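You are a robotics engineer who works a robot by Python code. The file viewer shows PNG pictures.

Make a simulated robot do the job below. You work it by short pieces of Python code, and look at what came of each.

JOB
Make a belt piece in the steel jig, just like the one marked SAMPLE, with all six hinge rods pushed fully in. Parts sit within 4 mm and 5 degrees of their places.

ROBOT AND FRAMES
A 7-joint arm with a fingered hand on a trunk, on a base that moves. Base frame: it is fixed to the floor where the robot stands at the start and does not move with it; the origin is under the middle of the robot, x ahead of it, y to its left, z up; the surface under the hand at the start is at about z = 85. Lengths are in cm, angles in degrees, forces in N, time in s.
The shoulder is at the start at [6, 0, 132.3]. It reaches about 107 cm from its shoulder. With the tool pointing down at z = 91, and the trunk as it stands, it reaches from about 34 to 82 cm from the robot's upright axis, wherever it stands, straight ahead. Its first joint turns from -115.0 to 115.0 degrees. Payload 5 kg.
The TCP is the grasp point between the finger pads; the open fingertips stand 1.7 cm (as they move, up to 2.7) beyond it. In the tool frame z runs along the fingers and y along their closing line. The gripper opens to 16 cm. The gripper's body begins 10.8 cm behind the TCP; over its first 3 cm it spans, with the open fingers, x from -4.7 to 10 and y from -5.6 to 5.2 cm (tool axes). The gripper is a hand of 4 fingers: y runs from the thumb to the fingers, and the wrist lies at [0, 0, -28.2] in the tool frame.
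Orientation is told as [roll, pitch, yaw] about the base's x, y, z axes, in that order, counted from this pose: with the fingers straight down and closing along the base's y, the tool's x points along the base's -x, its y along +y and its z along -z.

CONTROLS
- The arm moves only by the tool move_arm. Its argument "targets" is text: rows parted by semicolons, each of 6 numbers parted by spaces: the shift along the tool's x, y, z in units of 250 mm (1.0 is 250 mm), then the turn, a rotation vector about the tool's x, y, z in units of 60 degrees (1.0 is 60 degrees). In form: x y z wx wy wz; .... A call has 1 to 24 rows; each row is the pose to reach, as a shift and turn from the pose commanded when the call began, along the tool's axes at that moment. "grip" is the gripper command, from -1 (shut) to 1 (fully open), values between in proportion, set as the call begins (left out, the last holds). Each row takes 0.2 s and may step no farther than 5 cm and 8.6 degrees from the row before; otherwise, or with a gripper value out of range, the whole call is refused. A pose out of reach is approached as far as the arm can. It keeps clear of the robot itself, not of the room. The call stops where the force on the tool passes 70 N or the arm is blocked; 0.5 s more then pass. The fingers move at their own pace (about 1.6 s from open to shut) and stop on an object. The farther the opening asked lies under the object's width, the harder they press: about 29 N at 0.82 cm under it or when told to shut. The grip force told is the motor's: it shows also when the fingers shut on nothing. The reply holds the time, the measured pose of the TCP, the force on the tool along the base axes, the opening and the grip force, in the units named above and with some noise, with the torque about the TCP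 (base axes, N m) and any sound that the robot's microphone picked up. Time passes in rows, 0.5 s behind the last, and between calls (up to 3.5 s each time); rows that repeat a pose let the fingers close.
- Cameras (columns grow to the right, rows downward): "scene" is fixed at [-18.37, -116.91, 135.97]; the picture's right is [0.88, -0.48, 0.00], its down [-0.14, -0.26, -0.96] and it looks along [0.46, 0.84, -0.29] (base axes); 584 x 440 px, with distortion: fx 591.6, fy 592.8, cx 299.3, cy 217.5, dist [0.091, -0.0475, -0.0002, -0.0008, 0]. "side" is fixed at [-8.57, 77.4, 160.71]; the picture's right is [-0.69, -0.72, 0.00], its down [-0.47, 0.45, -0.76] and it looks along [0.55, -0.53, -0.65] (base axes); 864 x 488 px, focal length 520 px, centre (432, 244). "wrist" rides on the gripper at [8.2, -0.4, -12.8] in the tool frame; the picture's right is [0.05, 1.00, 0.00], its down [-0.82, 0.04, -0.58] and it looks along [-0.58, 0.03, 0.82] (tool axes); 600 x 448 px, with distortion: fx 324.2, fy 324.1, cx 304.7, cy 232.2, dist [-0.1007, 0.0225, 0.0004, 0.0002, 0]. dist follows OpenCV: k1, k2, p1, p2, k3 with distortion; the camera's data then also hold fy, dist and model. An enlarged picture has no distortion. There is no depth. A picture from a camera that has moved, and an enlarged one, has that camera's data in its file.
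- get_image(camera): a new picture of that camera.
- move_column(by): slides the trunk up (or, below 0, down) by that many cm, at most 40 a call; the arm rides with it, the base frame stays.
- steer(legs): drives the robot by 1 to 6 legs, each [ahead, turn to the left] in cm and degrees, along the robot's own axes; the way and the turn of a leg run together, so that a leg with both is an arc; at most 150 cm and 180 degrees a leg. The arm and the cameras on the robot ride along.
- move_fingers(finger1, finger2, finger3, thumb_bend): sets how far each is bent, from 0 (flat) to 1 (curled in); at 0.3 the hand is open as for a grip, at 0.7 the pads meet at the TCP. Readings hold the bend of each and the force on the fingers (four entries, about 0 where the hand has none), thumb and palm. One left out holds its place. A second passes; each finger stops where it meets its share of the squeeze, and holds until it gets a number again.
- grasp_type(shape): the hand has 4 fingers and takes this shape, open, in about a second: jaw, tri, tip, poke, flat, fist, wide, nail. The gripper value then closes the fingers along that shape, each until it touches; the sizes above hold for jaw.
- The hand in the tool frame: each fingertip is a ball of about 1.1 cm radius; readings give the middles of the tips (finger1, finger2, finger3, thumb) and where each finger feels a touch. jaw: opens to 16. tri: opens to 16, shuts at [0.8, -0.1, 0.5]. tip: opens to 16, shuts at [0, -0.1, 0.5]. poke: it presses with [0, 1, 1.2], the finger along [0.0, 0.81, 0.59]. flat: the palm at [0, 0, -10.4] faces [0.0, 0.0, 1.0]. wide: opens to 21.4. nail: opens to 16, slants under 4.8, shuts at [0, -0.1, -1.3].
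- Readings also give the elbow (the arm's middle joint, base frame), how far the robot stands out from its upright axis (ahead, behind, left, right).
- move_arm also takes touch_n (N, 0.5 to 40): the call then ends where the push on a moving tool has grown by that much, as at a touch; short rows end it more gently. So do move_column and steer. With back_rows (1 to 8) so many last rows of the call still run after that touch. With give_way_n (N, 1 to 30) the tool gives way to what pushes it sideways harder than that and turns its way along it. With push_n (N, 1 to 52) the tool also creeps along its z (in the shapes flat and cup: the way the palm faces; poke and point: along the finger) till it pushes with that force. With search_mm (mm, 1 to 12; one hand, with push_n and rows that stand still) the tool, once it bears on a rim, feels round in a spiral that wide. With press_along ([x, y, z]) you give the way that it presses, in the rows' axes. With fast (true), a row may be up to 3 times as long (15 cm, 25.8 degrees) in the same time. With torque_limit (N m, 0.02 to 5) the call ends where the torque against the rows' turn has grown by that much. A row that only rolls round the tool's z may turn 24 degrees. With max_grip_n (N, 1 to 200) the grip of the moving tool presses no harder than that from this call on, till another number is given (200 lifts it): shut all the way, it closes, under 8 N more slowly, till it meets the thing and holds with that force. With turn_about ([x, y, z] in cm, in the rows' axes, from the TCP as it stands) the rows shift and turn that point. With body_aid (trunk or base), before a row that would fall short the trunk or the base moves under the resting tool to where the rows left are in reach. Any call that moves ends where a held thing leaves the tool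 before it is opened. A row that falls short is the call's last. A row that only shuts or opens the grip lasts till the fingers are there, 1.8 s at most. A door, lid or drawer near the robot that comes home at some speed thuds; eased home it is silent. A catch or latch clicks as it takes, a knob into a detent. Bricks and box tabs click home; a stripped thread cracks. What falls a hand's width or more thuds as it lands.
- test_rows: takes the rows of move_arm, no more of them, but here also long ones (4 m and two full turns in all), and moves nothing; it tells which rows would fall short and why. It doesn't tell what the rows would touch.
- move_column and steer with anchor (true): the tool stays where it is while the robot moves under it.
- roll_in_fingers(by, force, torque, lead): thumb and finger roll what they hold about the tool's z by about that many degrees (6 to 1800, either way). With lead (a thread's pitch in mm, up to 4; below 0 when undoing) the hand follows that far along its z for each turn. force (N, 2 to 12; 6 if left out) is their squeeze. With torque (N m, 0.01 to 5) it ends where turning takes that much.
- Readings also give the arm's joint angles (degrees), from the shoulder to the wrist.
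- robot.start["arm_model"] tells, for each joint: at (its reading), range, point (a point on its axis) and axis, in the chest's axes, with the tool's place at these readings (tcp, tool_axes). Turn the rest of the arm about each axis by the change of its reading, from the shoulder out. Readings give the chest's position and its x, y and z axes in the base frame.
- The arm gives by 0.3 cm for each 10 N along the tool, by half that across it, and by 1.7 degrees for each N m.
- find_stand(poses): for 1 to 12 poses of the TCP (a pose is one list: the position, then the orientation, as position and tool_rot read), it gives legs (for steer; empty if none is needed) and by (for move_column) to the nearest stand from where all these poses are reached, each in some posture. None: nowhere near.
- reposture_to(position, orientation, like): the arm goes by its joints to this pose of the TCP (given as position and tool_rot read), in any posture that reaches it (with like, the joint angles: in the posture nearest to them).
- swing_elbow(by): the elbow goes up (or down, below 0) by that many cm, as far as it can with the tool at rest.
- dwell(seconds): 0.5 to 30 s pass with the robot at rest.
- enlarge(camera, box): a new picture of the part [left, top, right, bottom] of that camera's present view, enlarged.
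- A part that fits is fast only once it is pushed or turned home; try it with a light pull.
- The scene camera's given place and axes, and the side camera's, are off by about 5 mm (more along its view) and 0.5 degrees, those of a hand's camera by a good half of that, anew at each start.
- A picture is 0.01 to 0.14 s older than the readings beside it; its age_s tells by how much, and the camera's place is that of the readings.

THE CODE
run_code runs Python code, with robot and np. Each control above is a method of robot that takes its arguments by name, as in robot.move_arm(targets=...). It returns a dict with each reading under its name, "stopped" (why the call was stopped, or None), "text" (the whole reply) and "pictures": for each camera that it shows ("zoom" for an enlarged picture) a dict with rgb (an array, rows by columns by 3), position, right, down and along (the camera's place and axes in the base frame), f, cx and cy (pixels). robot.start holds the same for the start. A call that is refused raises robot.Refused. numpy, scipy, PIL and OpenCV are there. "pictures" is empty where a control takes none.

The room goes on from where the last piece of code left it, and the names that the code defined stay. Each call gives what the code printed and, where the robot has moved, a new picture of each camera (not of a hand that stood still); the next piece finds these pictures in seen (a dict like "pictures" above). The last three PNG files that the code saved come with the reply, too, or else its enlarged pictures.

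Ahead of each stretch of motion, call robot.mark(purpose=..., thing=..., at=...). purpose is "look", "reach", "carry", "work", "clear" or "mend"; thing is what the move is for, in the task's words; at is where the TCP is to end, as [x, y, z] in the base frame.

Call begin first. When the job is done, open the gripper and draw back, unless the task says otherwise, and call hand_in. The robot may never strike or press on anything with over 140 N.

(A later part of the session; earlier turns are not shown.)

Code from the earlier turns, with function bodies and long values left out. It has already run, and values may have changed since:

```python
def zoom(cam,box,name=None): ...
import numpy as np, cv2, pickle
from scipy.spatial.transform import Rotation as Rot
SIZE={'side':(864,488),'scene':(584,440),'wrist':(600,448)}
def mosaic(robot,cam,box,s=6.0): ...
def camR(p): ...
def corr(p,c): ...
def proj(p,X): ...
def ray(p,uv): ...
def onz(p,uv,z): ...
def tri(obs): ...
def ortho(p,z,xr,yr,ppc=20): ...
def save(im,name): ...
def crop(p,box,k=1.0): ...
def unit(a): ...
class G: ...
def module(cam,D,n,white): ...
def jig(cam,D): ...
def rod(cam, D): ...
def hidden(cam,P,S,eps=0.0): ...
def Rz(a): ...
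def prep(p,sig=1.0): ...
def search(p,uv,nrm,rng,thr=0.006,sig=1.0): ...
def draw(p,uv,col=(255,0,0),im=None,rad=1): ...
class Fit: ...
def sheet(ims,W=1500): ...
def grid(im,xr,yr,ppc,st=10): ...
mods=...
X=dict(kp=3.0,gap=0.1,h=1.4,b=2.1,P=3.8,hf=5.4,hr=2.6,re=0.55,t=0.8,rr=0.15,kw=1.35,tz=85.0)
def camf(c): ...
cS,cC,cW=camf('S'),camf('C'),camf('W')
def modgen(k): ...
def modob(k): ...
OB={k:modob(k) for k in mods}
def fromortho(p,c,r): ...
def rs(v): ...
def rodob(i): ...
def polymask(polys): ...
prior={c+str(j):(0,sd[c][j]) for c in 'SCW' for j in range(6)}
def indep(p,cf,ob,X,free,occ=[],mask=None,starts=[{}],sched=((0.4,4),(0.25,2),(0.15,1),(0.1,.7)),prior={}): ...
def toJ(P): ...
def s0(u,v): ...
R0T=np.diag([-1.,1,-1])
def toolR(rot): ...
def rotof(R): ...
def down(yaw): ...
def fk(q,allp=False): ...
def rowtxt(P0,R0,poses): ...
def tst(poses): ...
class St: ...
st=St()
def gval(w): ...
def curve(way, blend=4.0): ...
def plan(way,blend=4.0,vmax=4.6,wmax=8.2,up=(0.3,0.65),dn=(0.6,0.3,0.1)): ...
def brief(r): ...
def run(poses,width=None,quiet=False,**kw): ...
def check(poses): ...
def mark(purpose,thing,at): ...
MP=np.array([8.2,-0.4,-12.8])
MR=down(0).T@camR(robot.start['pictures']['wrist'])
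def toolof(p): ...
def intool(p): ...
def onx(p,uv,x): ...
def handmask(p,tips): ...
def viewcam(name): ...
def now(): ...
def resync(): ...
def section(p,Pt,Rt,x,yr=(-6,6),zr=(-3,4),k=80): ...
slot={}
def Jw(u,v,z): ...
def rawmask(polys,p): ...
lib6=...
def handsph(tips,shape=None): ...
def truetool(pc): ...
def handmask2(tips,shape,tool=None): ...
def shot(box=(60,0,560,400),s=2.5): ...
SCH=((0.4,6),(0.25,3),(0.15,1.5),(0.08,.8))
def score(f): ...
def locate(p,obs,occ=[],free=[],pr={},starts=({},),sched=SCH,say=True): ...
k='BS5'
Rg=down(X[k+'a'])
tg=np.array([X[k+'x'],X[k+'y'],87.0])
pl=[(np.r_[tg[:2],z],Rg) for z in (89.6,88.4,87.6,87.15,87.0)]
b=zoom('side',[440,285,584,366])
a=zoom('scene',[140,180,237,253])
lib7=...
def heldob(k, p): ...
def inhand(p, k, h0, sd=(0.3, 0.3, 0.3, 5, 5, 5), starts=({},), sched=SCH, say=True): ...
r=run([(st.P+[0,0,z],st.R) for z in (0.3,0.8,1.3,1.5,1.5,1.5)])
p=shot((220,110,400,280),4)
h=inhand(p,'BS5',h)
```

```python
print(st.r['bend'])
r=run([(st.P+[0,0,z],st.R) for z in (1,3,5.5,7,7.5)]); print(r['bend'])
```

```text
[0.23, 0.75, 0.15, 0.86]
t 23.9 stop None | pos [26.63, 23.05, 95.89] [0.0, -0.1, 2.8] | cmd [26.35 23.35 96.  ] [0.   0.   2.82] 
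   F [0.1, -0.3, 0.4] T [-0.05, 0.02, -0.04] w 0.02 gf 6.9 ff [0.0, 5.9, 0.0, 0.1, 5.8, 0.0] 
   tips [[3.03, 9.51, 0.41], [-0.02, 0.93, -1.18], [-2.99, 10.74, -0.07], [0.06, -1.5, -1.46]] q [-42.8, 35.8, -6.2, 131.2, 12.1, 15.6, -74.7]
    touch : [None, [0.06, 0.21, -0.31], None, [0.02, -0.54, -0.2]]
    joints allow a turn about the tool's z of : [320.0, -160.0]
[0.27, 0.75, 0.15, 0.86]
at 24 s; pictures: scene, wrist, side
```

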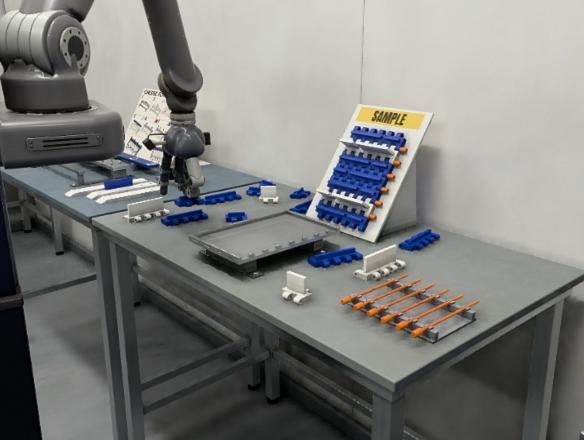

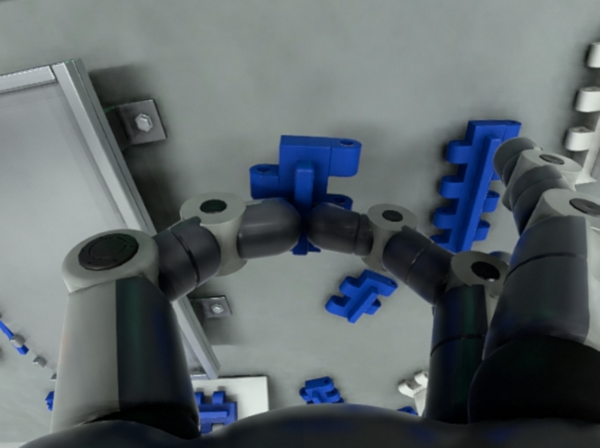

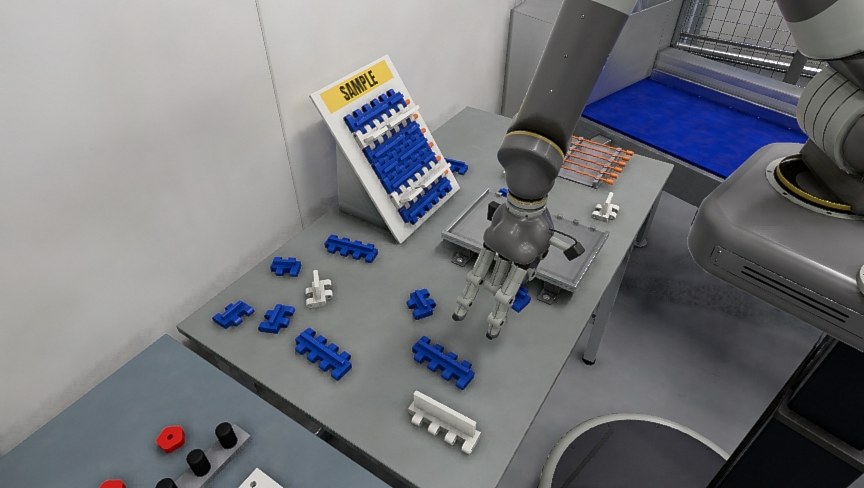

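```python
def toolfor(u,v,z,h,tilt=False,dyaw=0.0,flip=False):
    Rh=Rot.from_euler('xyz',h[3:] if tilt else [0,0,h[5]],degrees=True).as_matrix()
    Rl=Rz(X['Ja']+dyaw+(180 if flip else 0))@Rh.T
    return Jw(u,v,z)-Rl@np.array(h[:3]),Rl@R0T
Pg,Rg=toolfor(*slot['0R'],1.6,h)
pl=plan([(Pg+[0,0,3.5],Rg),(Pg,Rg)],blend=3,up=(0.4,0.8),dn=(0.6,0.3,0.1,0.02))
if check(pl):
    run(pl); print(st.r['bend']); p=shot((0,0,600,400)); locate(p,[OB['J'],OB['WS2']]+rods_ob if 0 else [OB['J'],OB['WS2']]); h=inhand(p,'BS5',h); save(draw(p,np.concatenate([m['all'] for m in p['fit'].m+p['hfit'].m])),'z1.png')
```

```text
14 rows: every row is in reach
t 27.0 stop None | pos [29.04, -4.89, 93.57] [-0.2, -0.4, -77.0] | cmd [28.77 -4.94 93.52] [  0.     0.   -77.21] 
   F [0.0, 0.1, -0.5] T [-0.01, 0.01, 0.03] w 0.02 gf 6.3 ff [0.0, 5.8, 0.1, 0.1, 5.6, 0.1] 
   tips [[3.03, 9.51, 0.41], [-0.02, 0.93, -1.18], [-2.99, 10.74, -0.07], [0.06, -1.5, -1.46]] q [2.4, 37.7, -5.8, 138.2, 35.9, 6.1, -58.9]
    touch : [None, [-0.05, 0.22, -0.23], None, [0.03, -0.53, -0.25]]
    joints allow a turn about the tool's z of : [280.0, -220.0]
[0.27, 0.75, 0.15, 0.86]
w14 tool [28.742 -5.159 93.43 ] [ -0.028  -0.25  -77.111] | minus cmd [-0.029 -0.217 -0.086] [-0.028 -0.25   0.101] | minus reading [-0.298 -0.269 -0.14 ]
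   J 18/26 0.63; WS2 122/124 0.50
w14 in hand [-0.187 -0.233 -1.925 -0.814 -0.552 -0.252] sd [0.05  0.032 0.082 0.945 0.956 0.543] 61 / 61 0.58 px
at 27 s; pictures: scene, wrist, side, z1.png
```

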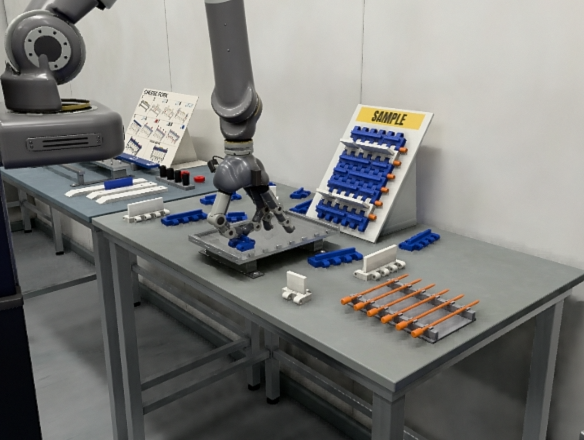

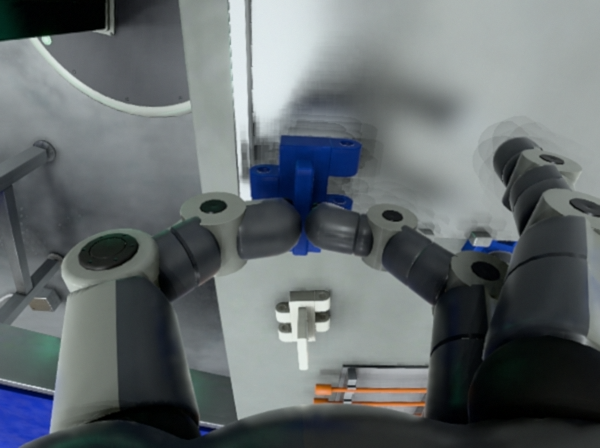

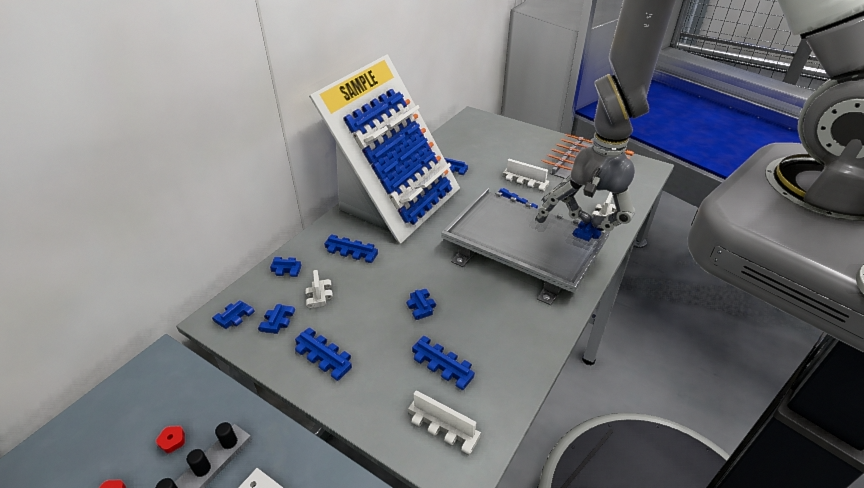

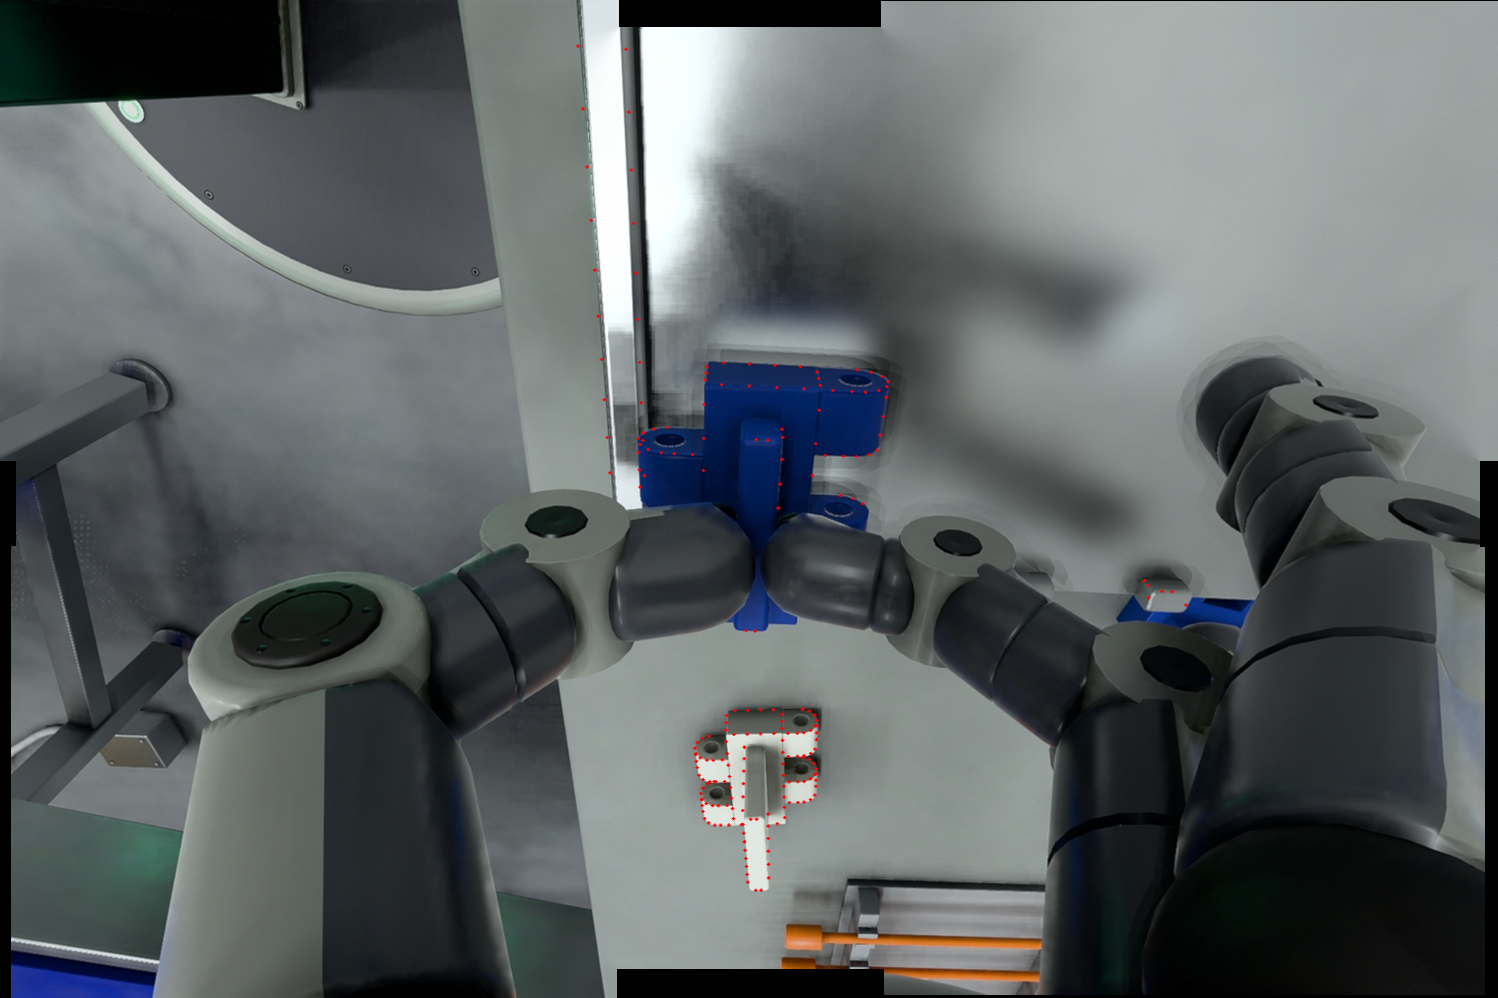

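```python
lib8=r'''
RAW={c:robot.start['pictures'][c] for c in ('side','scene')}
def fixedshot(cam,P,half=0.0):
    # a six-times picture of the fixed camera round the points P
    cf=cS if cam=='side' else cC
    uv=proj(cf(RAW[cam],X),np.atleast_2d(P)); W,H=SIZE[cam]
    lo=np.maximum(uv.min(0)-4,0); hi=np.minimum(uv.max(0)+4,[W,H])
    p=mosaic(robot,cam,[*lo,*hi],6); p['name']=cam; p['cf']=cf; return p
def cube(P,r): return np.array([[a,b,c] for a in (-1,1) for b in (-1,1) for c in (-1,1)])*r+P
def bodymask(p,tool):
    f0=handmask2(p['tips'],p['shape'],tool); Pt,Rt=tool
    S=np.array([[0,0,-14,6.2],[0,0,-20,4.5],[0,0,-26,5.5],[9,-0.4,-13.8,2.8],[6,-0.4,-14,1.5]]); C=S[:,:3]@Rt.T+Pt
    def f(pc,P,uv,ob):
        o=pc['position']; d=P-o; L=np.linalg.norm(d,axis=1); d=d/L[:,None]
        s=np.clip((C-o)@d.T,0,L[None,:]); dist=np.linalg.norm((C-o)[:,None,:]-s[...,None]*d[None],axis=-1)
        return f0(pc,P,uv,ob)&(dist>S[:,3:]).all(0)
    return f
def survey(p,k,h,statics,free=[],pr={},rad=None,sd=(0.3,0.3,0.3,1.5,1.5,3),cams=('side','scene'),sched=SCH[1:]):
    nm=p['name']; hf=[nm+'h%d'%i for i in range(6)]; vf=[nm+'_%d'%i for i in range(6)]
    for i in range(6): X[hf[i]]=h[i]
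    ho=heldob(k,p); R,t=ho[1](X)
    if rad is None: rad=np.array([6.5 if k[1]=='L' else 3.5,3,3])
    pts=cube(np.zeros(3),rad)@R.T+t+[0,0,1.5]
    if 'fx' not in p: p['fx']=[fixedshot(c,pts) for c in cams]
    f=Fit(X); tool=truetool(p['cf'](p,X)); bm=bodymask(p,tool)
    f.views=[(p,p['cf'],[ho]+statics,[],p['mask'])]
    for q in p['fx']: f.views.append((q,q['cf'],[ho]+[o for o in statics if any(a.startswith(o[2]) for a in free)],[o for o in statics if not any(a.startswith(o[2]) for a in free)],bm))
    P2={**prior,**pr,**{hf[i]:(h[i],sd[i]) for i in range(6)}}
    for rng,sg in sched: f.match(rng); f.solve(vf+hf+list(free),P2,sig=sg)
    h=np.array([X[q] for q in hf]); p['tool']=truetool(p['cf'](p,X)); p['sfit']=f; R,t=ho[1](X)
    RJ=Rz(X['Ja']); tj=(t-Jw(0,0,0))@RJ; ej=Rot.from_matrix(RJ.T@R).as_euler('xyz',degrees=True)
    print(nm,'tool',p['tool'][0],rotof(p['tool'][1]),'minus cmd',p['tool'][0]-p['cmd'][0],'minus reading',p['tool'][0]-p['read'][0]); print('   in hand',h,'\n   in jig',tj,ej)
    print('   '+'; '.join('%s %s %d/%d %.2f'%(m['p']['name'],m['ob'][2],len(m['idx']),len(m['all']),np.median(np.abs(f.res1(m,X)))) for m in f.m if len(m['idx'])))
    ims=[]
    for q in [p]+p['fx']:
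        try: ims.append(f.show(q,None if q is not p else ['held']+[o[2] for o in statics if o[2][0] in '0123456'],pad=70,k=1.0 if q is p else 1.8))
        except ValueError: pass
    save(sheet(ims,1700),'z1.png')
    return h,tj,ej
'''
open('lib8.py','w').write(lib8); exec(lib8)
h,tj,ej=survey(p,'BS5',h,[OB['J'],OB['WS2']])
```

```text
w14 tool [28.714 -5.141 93.453] [ -0.032  -0.238 -77.079] minus cmd [-0.056 -0.198 -0.062] minus reading [-0.326 -0.251 -0.117]
   in hand [-0.204 -0.221 -1.912 -0.63  -0.215 -0.122] 
   in jig [  6.195 -11.508   1.544] [-0.661 -0.453  0.053]
   w14 held 61/61 0.63; w14 J 19/24 3.01; w14 WS2 122/124 0.49; side held 83/85 0.53; scene held 78/79 0.53
at 27 s; pictures: z1.png
```

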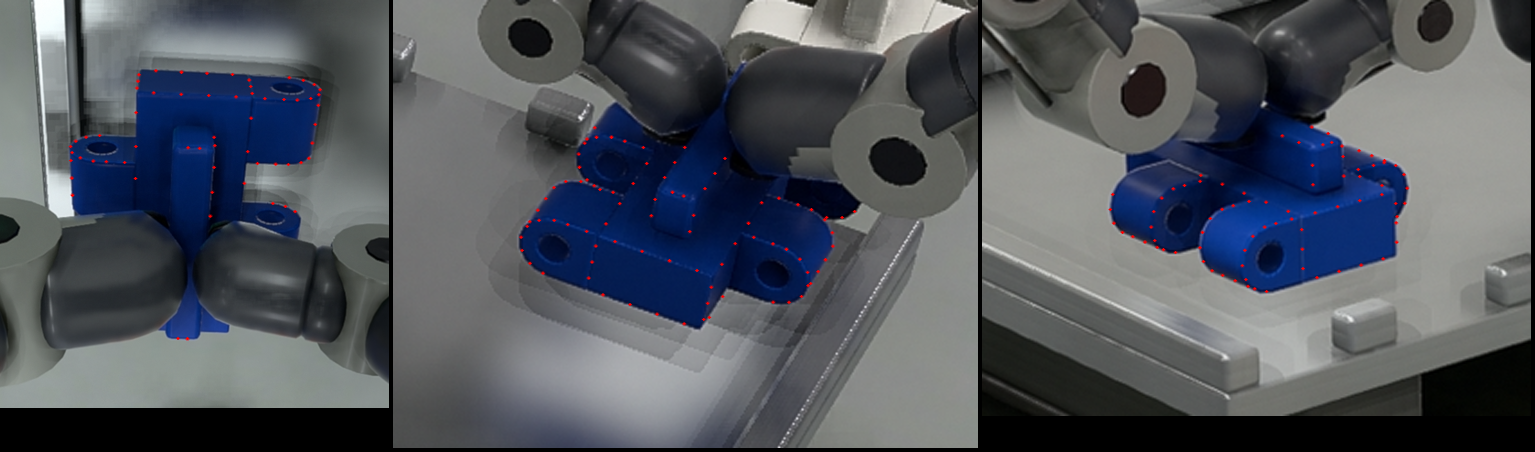

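```python
def lower(p,h,u,v,zs,dyaw=0.0,touch=3.0,**kw):
    st.P,st.R=p['tool']
    R,t=heldob('BS5',p)[1](X); cur=np.degrees(np.arctan2(R[1,0],R[0,0])); da=(X['Ja']+dyaw-cur+90)%180-90
    Rg=Rz(da)@st.R; off=Rz(da)@(t-st.P)
    return run([(Jw(u,v,z)-off,Rg) for z in zs],touch_n=touch,**kw)
r=lower(p,h,6.0,-11.4,(1.35,1.0,0.6,0.25,0.05,0.0))
p=shot((0,0,600,400)); h,tj,ej=survey(p,'BS5',h,[OB['J'],OB['WS2']],sched=SCH)
```

```text
t 28.4 stop None | pos [29.01, -4.84, 92.02] [-0.1, -0.4, -77.0] | cmd [28.78 -4.93 91.91] [ -0.03  -0.24 -77.13] 
   F [0.4, 0.4, 1.3] T [0.03, 0.0, -0.01] w 0.02 gf 7.0 ff [0.0, 6.0, 0.1, 0.0, 5.9, 0.0] 
   tips [[3.03, 9.51, 0.41], [-0.02, 0.93, -1.18], [-2.99, 10.74, -0.07], [0.06, -1.5, -1.46]] q [4.4, 40.2, -3.3, 137.4, 36.8, 3.3, -58.4]
    touch : [None, [-0.01, 0.16, -0.22], None, [-0.07, -0.64, -0.23]]
    joints allow a turn about the tool's z of : [280.0, -220.0]
w15 tool [28.81  -4.864 92.019] [  0.011  -0.281 -76.998] minus cmd [0.034 0.064 0.11 ] minus reading [-0.2   -0.024 -0.001]
   in hand [-0.175 -0.208 -1.945 -0.314 -0.42  -0.006] 
   in jig [  5.976 -11.34    0.076] [-0.303 -0.7    0.251]
   w15 held 61/61 0.36; w15 J 16/21 1.97; w15 WS2 110/115 0.52; side held 83/84 0.55; scene held 62/64 0.65
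at 28 s; pictures: scene, wrist, side, z1.png
```

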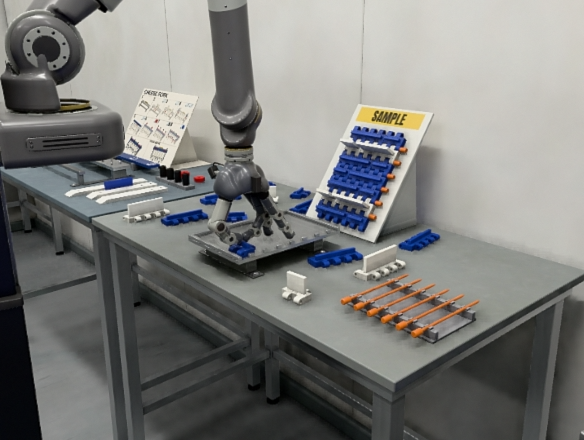

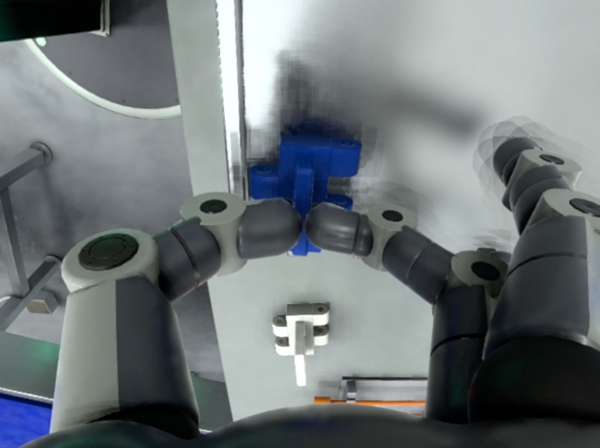

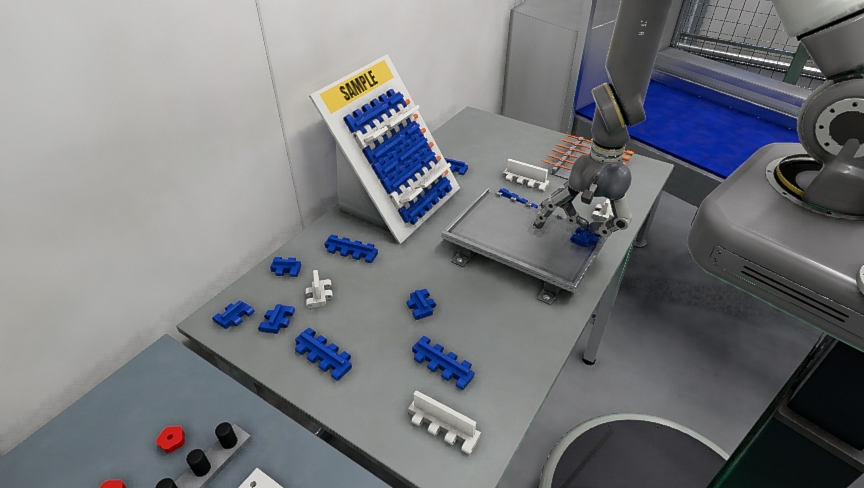

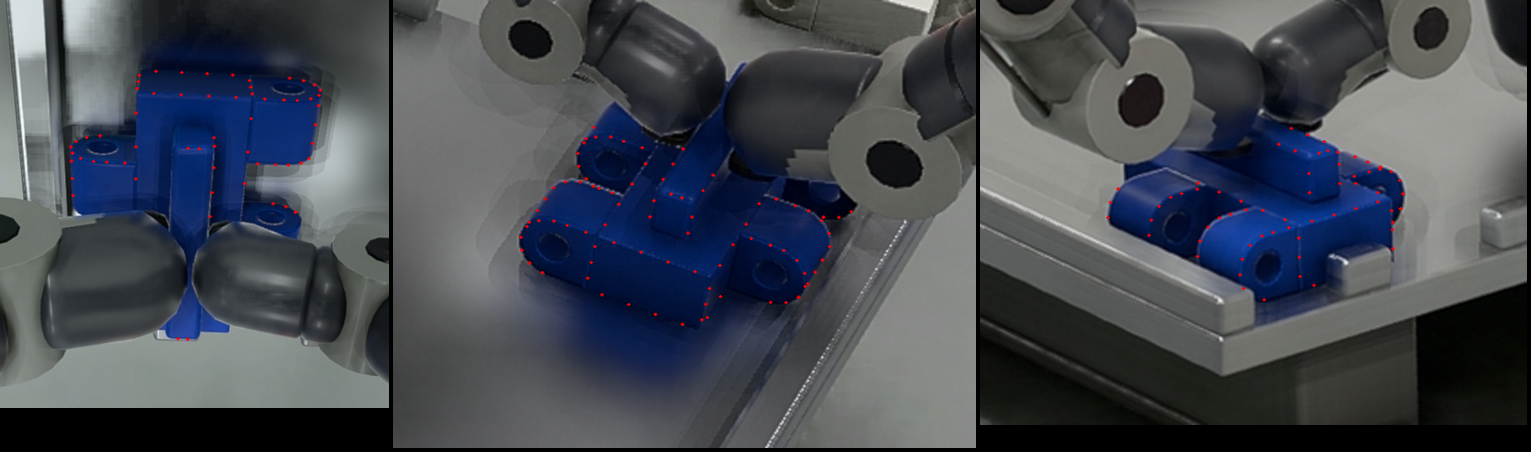

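```python
lib9=r'''
placed=globals().get('placed',{})
def addplaced(name,k,u,v,a=0.0):
    X[name+'u'],X[name+'v'],X[name+'a']=float(u),float(v),float(a); placed[name]=k
    def pose(X):
        RJ=Rz(X['Ja']); return Rz(X['Ja']+X[name+'a']),np.array([X['Jx'],X['Jy'],X['Jz']])+RJ@[X[name+'u'],X[name+'v'],0]
    OB[name]=(OB[k][0],pose,name)
    if k in ontable: ontable.remove(k)
def checkplaced(names,cams=('side','scene'),extra=[],mask=None):
    pts=np.concatenate([cube(np.zeros(3),np.array([6.3 if placed[n][1]=='L' else 3.3,2.8,2.5 if placed[n][0]=='W' else 1.3]))@Rz(X['Ja']).T+Jw(X[n+'u'],X[n+'v'],2.5 if placed[n][0]=='W' else 1.3) for n in names])
    qs=[fixedshot(c,pts) for c in cams]; f=Fit(X)
    f.views=[(q,q['cf'],[OB[n] for n in names],[OB['J']]+[OB[n] for n in placed if n not in names]+extra,mask) for q in qs]
    fr=[n+s for n in names for s in 'uva']; pr={k:(X[k],0.3 if k[-1]!='a' else 2) for k in fr}
    for rng,sg in SCH[1:]: f.match(rng); f.solve(fr,pr,sig=sg)
    for n in names: print('  placed',n,'du %.3f dv %.3f yaw %.2f'%(X[n+'u']-slot[n][0],X[n+'v']-slot[n][1],X[n+'a']),['%d/%d %.2f'%(len(m['idx']),len(m['all']),np.median(np.abs(f.res1(m,X)))) for m in f.m if m['ob'][2]==n and len(m['idx'])])
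    save(sheet([f.show(q,pad=40,k=1.4 if len(names)<5 else 1) for q in qs if any(m['p'] is q for m in f.m)],1700),'z2.png'); return qs
def near(P,n=3,ex=()):
    ks=sorted([k for k in ontable if k not in ex],key=lambda k:np.hypot(X[k+'x']-P[0],X[k+'y']-P[1])); return [OB[k] for k in ks[:n]]
def hover_pick(k,yaw,way,hz=3.5,width=1.8,gz=1.97,name=None,release=True,blend=4):
    Rg=down(yaw); tg=np.array([X[k+'x'],X[k+'y'],X['tz']+gz])
    pl=plan(way+[(tg+[0,0,hz],Rg)],blend=blend,up=(0.2,0.5,0.8),dn=(0.6,0.3,0.1,0.02,0.0))
    if not check(pl[:24]): return None
    if release:
        mark('clear',st.thing,st.P+[0,0,4]); run([(st.P,st.R)],width=width,quiet=True)
    st.thing=name; mark('reach',name,tg)
    run(pl[:24]); 
    if len(pl)>24: run(pl[24:])
    p=shot(); locate(p,[OB[k]]+near(tg,2,[k])); save(p['fit'].show(p),'z1.png'); return p
'''
open('lib9.py','w').write(lib9); exec(lib9)
ontable=[k for k in mods if k!='BL5']+['BL5b']
st.thing='short blue module'; st.P,st.R=p['tool']
addplaced('0R','BS5',tj[0],tj[1],ej[2])
k='BL3'; yaw=X[k+'a']-180
p=hover_pick(k,yaw,[(st.P+[0,0,5],st.R),(np.array([X[k+'x'],X[k+'y'],97]),down(yaw))],name='long blue module')
if p is not None: checkplaced(['0R'])
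```

```text
19 rows: every row is in reach
t 33.9 stop None | pos [29.88, 37.5, 90.59] [-0.1, -0.1, -171.6] | cmd [29.51 37.35 90.53] [  -0.      0.   -171.16] 
   F [0.0, 0.7, 0.0] T [-0.04, 0.0, 0.02] w 1.77 gf 0.0 ff [0.0, 0.0, 0.1, 0.0, 0.0, 0.1] 
   tips [[3.07, 12.48, -1.5], [0.05, 1.87, -1.22], [-3.03, 12.5, -1.5], [-0.04, -2.2, -1.46]] q [-81.3, 61.4, -41.1, 107.6, 54.3, 45.7, 67.9]
    joints allow a turn about the tool's z of : [120.0, -330.0]
w16 tool [29.461 37.586 90.543] [  -0.042    0.001 -171.536] | minus cmd [-0.046  0.241  0.018] [-0.042  0.001 -0.373] | minus reading [-0.419  0.086 -0.047]
   BL3 153/154 0.74; WL1 63/69 0.71; BS4 19/30 2.23
  placed 0R du 0.008 dv 0.047 yaw 0.11 ['130/131 0.49', '85/92 1.15']
at 34 s; pictures: scene, wrist, side, z1.png, z2.png
```

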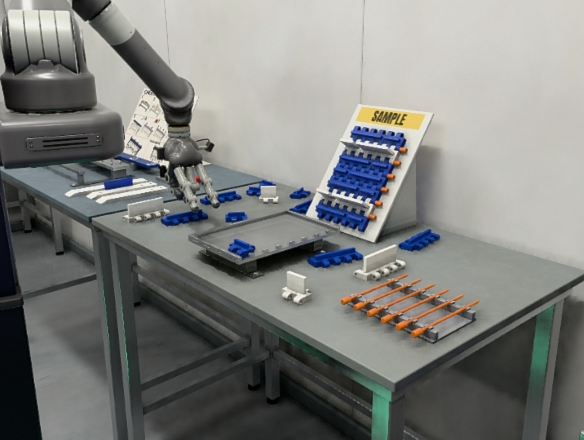

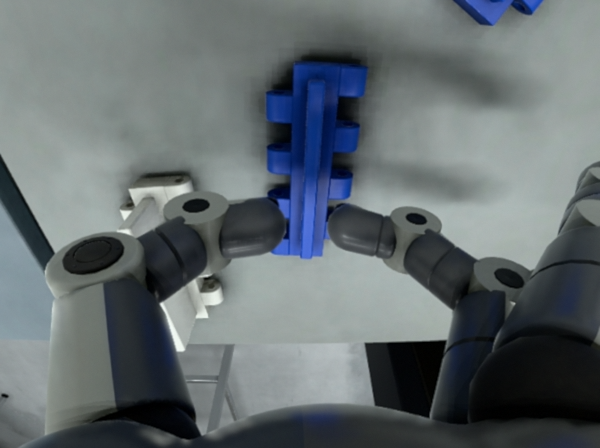

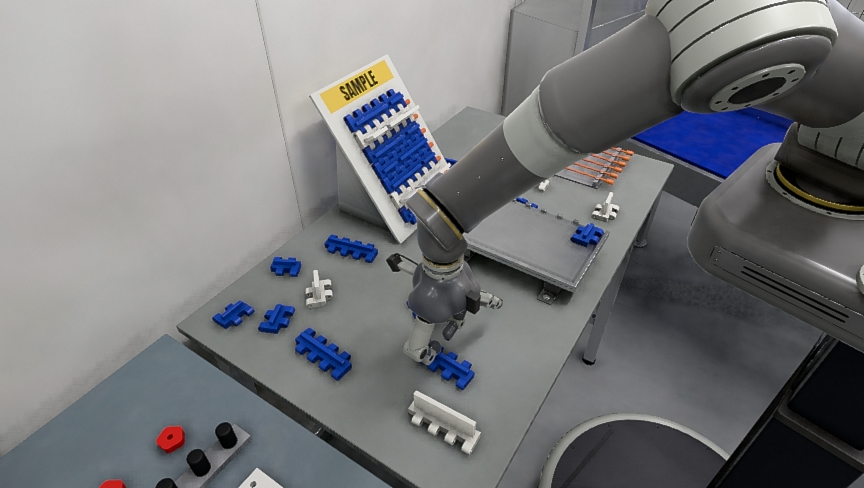

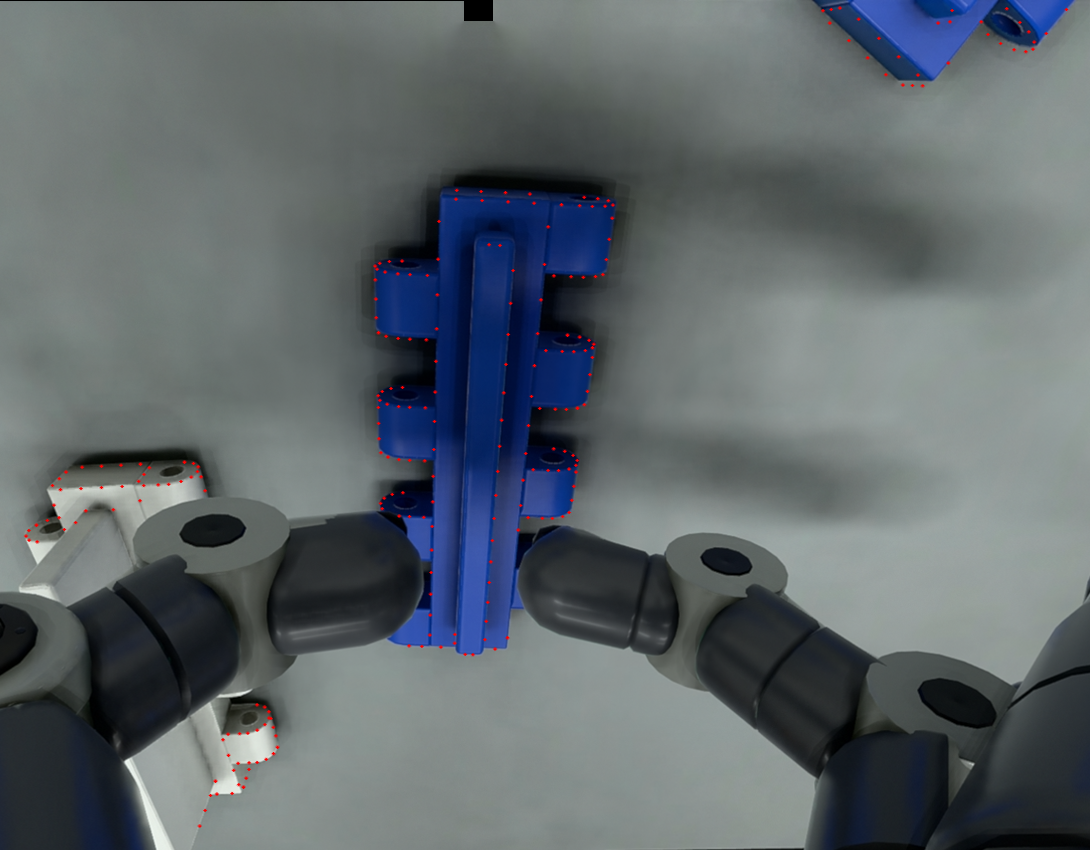

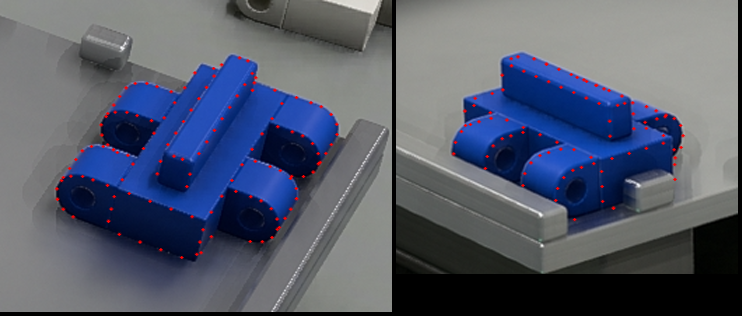

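```python
lib10=r'''
def refit(p,k):
    locate(p,[OB[k]]+[o for o in p['obs'] if o[2]!=k],free=[k+s for s in 'xya'],pr={k+'x':(X[k+'x'],0.2),k+'y':(X[k+'y'],0.2),k+'a':(X[k+'a'],1)},sched=SCH[2:])
def pick(p,k,gz=1.97,force=7,yoff=-0.15,xoff=0.0):
    refit(p,k); st.P,st.R=p['tool']
    cur=rotof(st.R)[2]; yaw=cur+(X[k+'a']-cur+90)%180-90; Rg=down(yaw)
    tg=np.array([X[k+'x'],X[k+'y'],X['tz']+gz])-Rz(yaw)@[xoff,yoff,0]; dz=st.P[2]-tg[2]
    run([(tg+[0,0,dz*s],Rg) for s in (0.75,0.42,0.17,0.04,0)],quiet=True)
    r=run([(st.P,st.R)],width=0,max_grip_n=force)
    q=shot((200,50,420,290),3.5); h=inhand(q,k,[xoff,-0.2,-gz,0,0,0],sd=(0.3,0.3,0.15,2,2,3)); save(q['hfit'].show(q,pad=100),'z1.png')
    return h
def carry(k,h,name,way,hz=1.7,statics=[],blend=3,du=0.0,dv=0.0,lift=0.0,flip=False):
    u,v=slot[name]; Pg,Rg=toolfor(u+du,v+dv,hz,h,flip=flip)
    pl=plan([w if w is not None else (Pg+[0,0,3.5+lift],Rg) for w in way]+[(Pg,Rg)],blend=blend,up=(0.1,0.25,0.5,0.8),dn=(0.6,0.3,0.1,0.02,0.0))
    if not check(pl[:24]): return None,h
    mark('carry',st.thing,Pg-[0,0,hz]); r=run(pl[:24],quiet=len(pl)>24)
    if len(pl)>24 and r['stopped'] is None: r=run(pl[24:])
    if r['stopped']: return None,h
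    p=shot((0,0,600,400)); obs=[OB['J']]+[OB[n] for n in placed]+statics
    ho=heldob(k,p)
    for i in range(6): X[p['name']+'h%d'%i]=h[i]
    locate(p,obs,occ=[ho]); h=inhand(p,k,h,sd=(0.2,0.2,0.1,2,2,3))
    h,tj,ej=survey(p,k,h,obs); return p,h
'''
open('lib10.py','w').write(lib10); exec(lib10)
h=pick(p,'BL3')
```

```text
w16 tool [29.411 37.591 90.492] [  -0.045   -0.009 -171.587] | minus cmd [-0.095  0.246 -0.034] [-0.045 -0.009 -0.425] | minus reading [-0.469  0.091 -0.098]
   BL3 155/155 0.60; WL1 64/70 0.39; BS4 25/25 0.46
t 36.4 stop None | pos [29.96, 37.06, 87.16] [-0.1, -0.1, -171.2] | cmd [29.52 37.21 87.03] [   0.     0.  -171.3] 
   F [-1.1, -0.8, 1.0] T [-0.02, 0.0, 0.02] w 0.0 gf 6.8 ff [0.1, 5.1, 0.0, 0.0, 4.9, 0.1] 
   tips [[3.05, 12.13, -1.17], [-0.01, 0.92, -1.12], [-2.99, 12.14, -1.16], [0.02, -1.44, -1.45]] q [-78.9, 64.7, -38.1, 106.1, 58.1, 42.7, 65.7]
    mean force : [0.22, 0.25, 0.23]
    touch : [None, [-0.04, 0.2, -0.22], None, [-0.02, -0.57, -0.18]]
    joints allow a turn about the tool's z of : [120.0, -340.0]
w17 in hand [ 0.004 -0.166 -1.995  0.003  0.161 -0.075] sd [0.017 0.011 0.03  0.345 0.289 0.099] 122 / 122 0.72 px
at 36 s; pictures: scene, wrist, side, z1.png
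```

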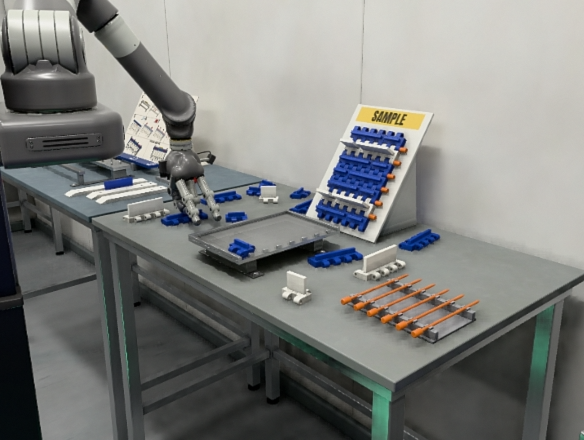

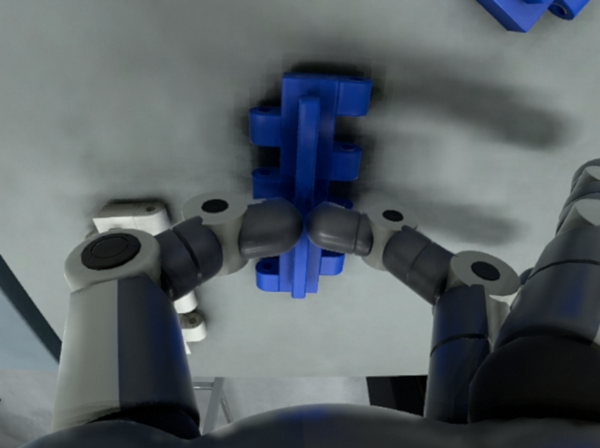

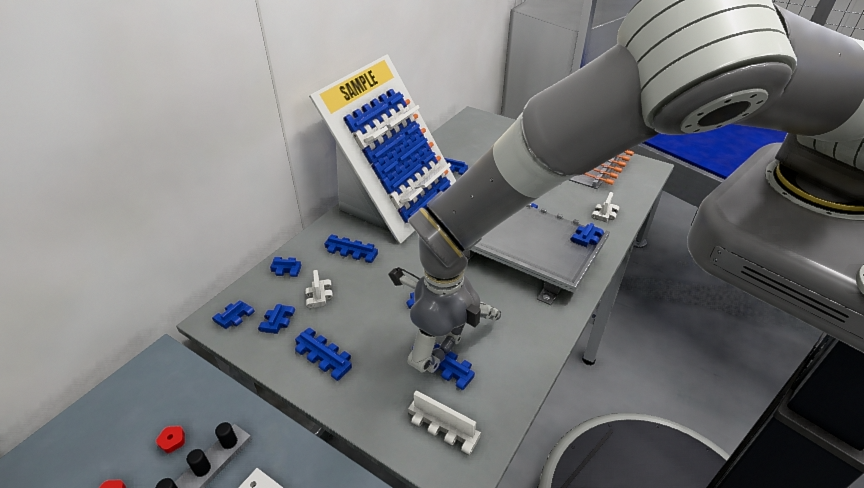

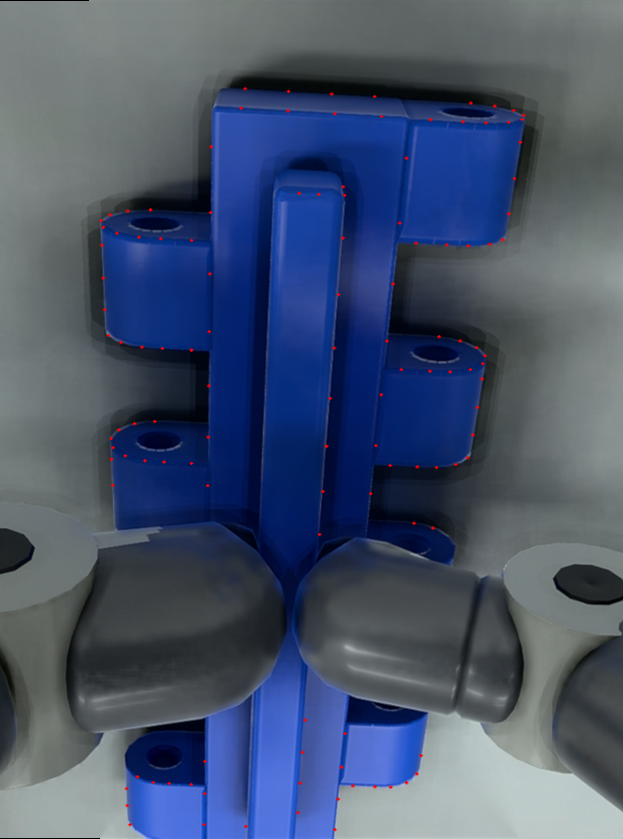

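```python
p,h=carry('BL3',h,'0L',[(st.P+[0,0,10],st.R),None],statics=[OB['WS2']],blend=[5,3])
```

```text
20 rows: every row is in reach
t 40.9 stop None | pos [27.31, 4.03, 93.98] [-0.1, 0.1, -76.9] | cmd [26.69  4.03 93.69] [  0.     0.   -77.18] 
   F [-0.1, 1.7, -0.4] T [0.01, 0.0, -0.01] w 0.0 gf 7.2 ff [0.1, 6.1, 0.0, 0.1, 6.3, 0.0] 
   tips [[3.06, 9.54, 0.42], [-0.01, 1.0, -1.21], [-3.01, 9.48, 0.36], [-0.02, -1.39, -1.29]] q [-11.4, 36.3, -4.3, 141.0, 41.2, 4.4, -48.6]
    touch : [None, [-0.07, 0.22, -0.16], None, [0.03, -0.53, -0.21]]
    joints allow a turn about the tool's z of : [270.0, -240.0]
w18 tool [27.152  3.853 93.83 ] [  0.015   0.13  -76.955] | minus cmd [ 0.461 -0.181  0.138] [0.015 0.13  0.224] | minus reading [-0.158 -0.177 -0.15 ]
   J 102/118 0.78; 0R 79/79 0.49; WS2 99/101 0.55
w18 in hand [ 0.029 -0.07  -2.009  2.523 -0.106 -0.192] sd [0.024 0.016 0.041 0.47  0.351 0.138] 142 / 142 0.61 px
w18 tool [27.137  3.841 93.837] [  0.021   0.151 -76.919] minus cmd [ 0.446 -0.192  0.145] minus reading [-0.173 -0.189 -0.143]
   in hand [ 0.036 -0.05  -2.016  2.922 -0.214 -0.069] 
   in jig [ -2.687 -10.891   1.824] [ 2.943 -0.063  0.266]
   w18 held 129/129 0.47; w18 J 100/118 0.93; w18 0R 80/80 0.61; w18 WS2 99/101 0.55; side held 144/149 0.46; scene held 128/133 0.55
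at 41 s; pictures: scene, wrist, side, z1.png
```

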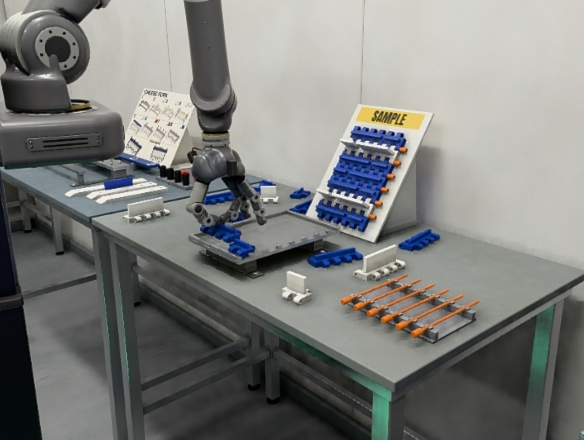

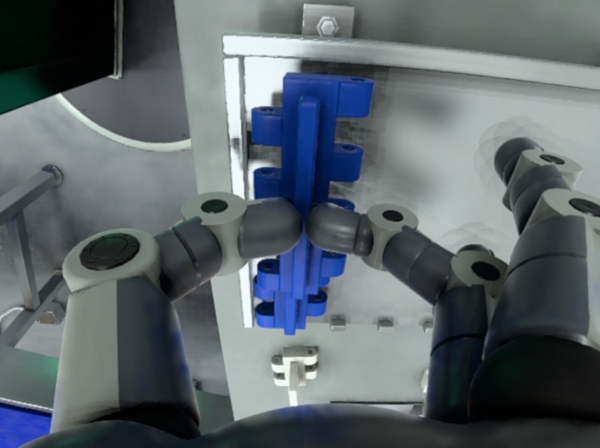

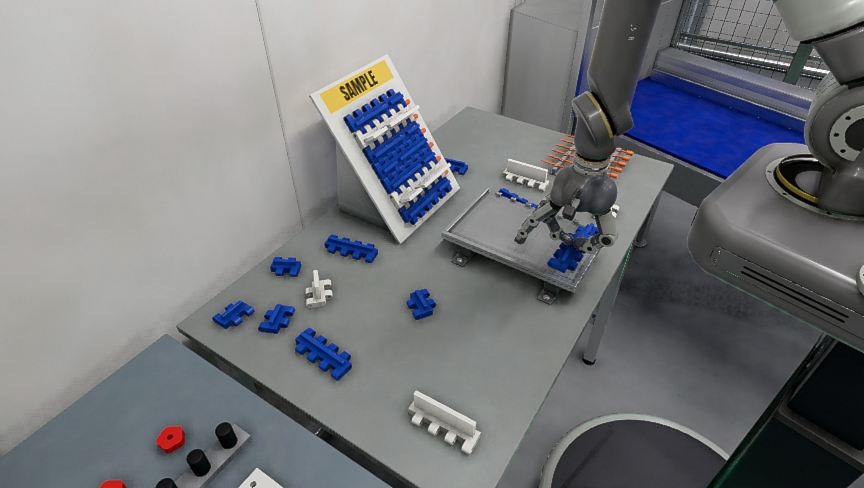

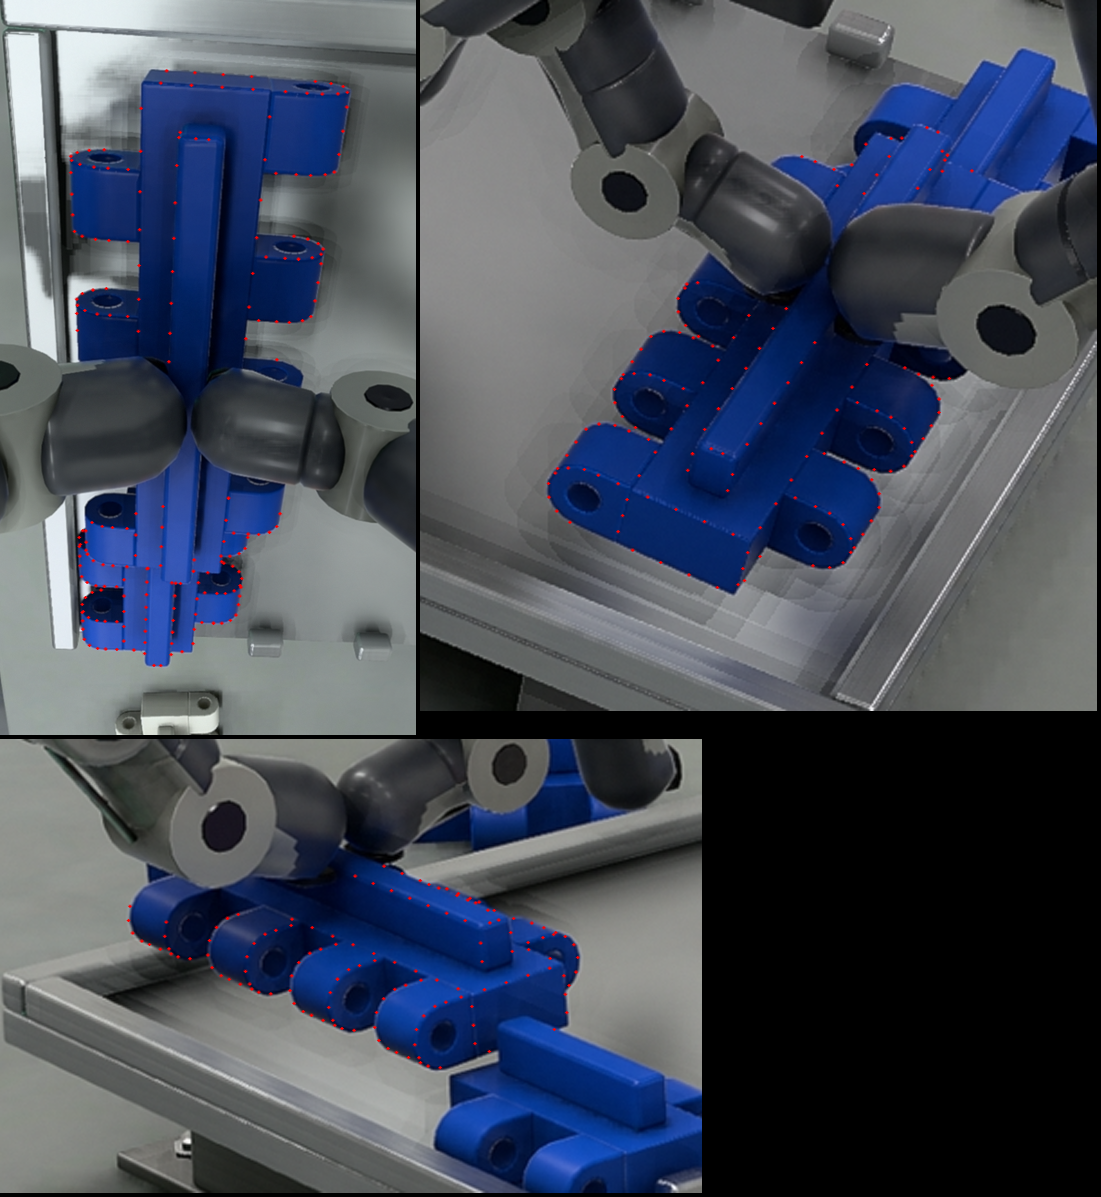

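```python
r=lower(p,h,-3.0,-11.4,(1.7,1.55,1.3,0.9,0.5,0.2,0.07))
p=shot((0,0,600,400)); h,tj,ej=survey(p,'BL3',h,[OB['J'],OB['0R'],OB['WS2']],sched=SCH)
```

```text
t 42.7 stop stopped in row 6: the force on the tool changed by as much as was asked; the commanded pose now lies on the row's line, as far along as the tool got | pos [26.77, 4.13, 92.72] [0.0, 0.1, -77.5] | cmd [26.77  4.13 92.72] [  0.    0.1 -77.5] 
   F [0.9, 0.4, -0.7] T [0.01, -0.02, 0.01] w 0.07 gf 6.9 ff [0.0, 6.1, 0.1, 0.0, 6.0, 0.1] 
   tips [[3.06, 9.54, 0.42], [-0.1, 0.99, -1.22], [-3.01, 9.48, 0.36], [0.09, -1.37, -1.36]] q [-8.4, 38.3, -0.8, 141.2, 42.3, 0.9, -47.7]
    touch : [None, [0.1, 0.2, -0.36], None, [0.11, -0.56, -0.36]]
    joints allow a turn about the tool's z of : [270.0, -330.0]
    stopped in row 6 : the force on the tool changed by as much as was asked; the commanded pose now lies on the row's line, as far along as the tool got
w19 tool [26.568  3.98  92.619] [ -0.024   0.1   -77.441] minus cmd [-0.202 -0.15  -0.101] minus reading [-0.202 -0.15  -0.101]
   in hand [ 0.14  -0.074 -2.052  2.675 -0.748  0.791] 
   in jig [ -2.843 -11.442   0.569] [ 2.652 -0.647  0.605]
   w19 held 108/129 1.12; w19 J 93/107 0.76; w19 0R 89/98 0.56; w19 WS2 88/89 0.55; side held 106/150 0.84; scene held 58/124 0.87
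at 43 s; pictures: scene, wrist, side, z1.png
```

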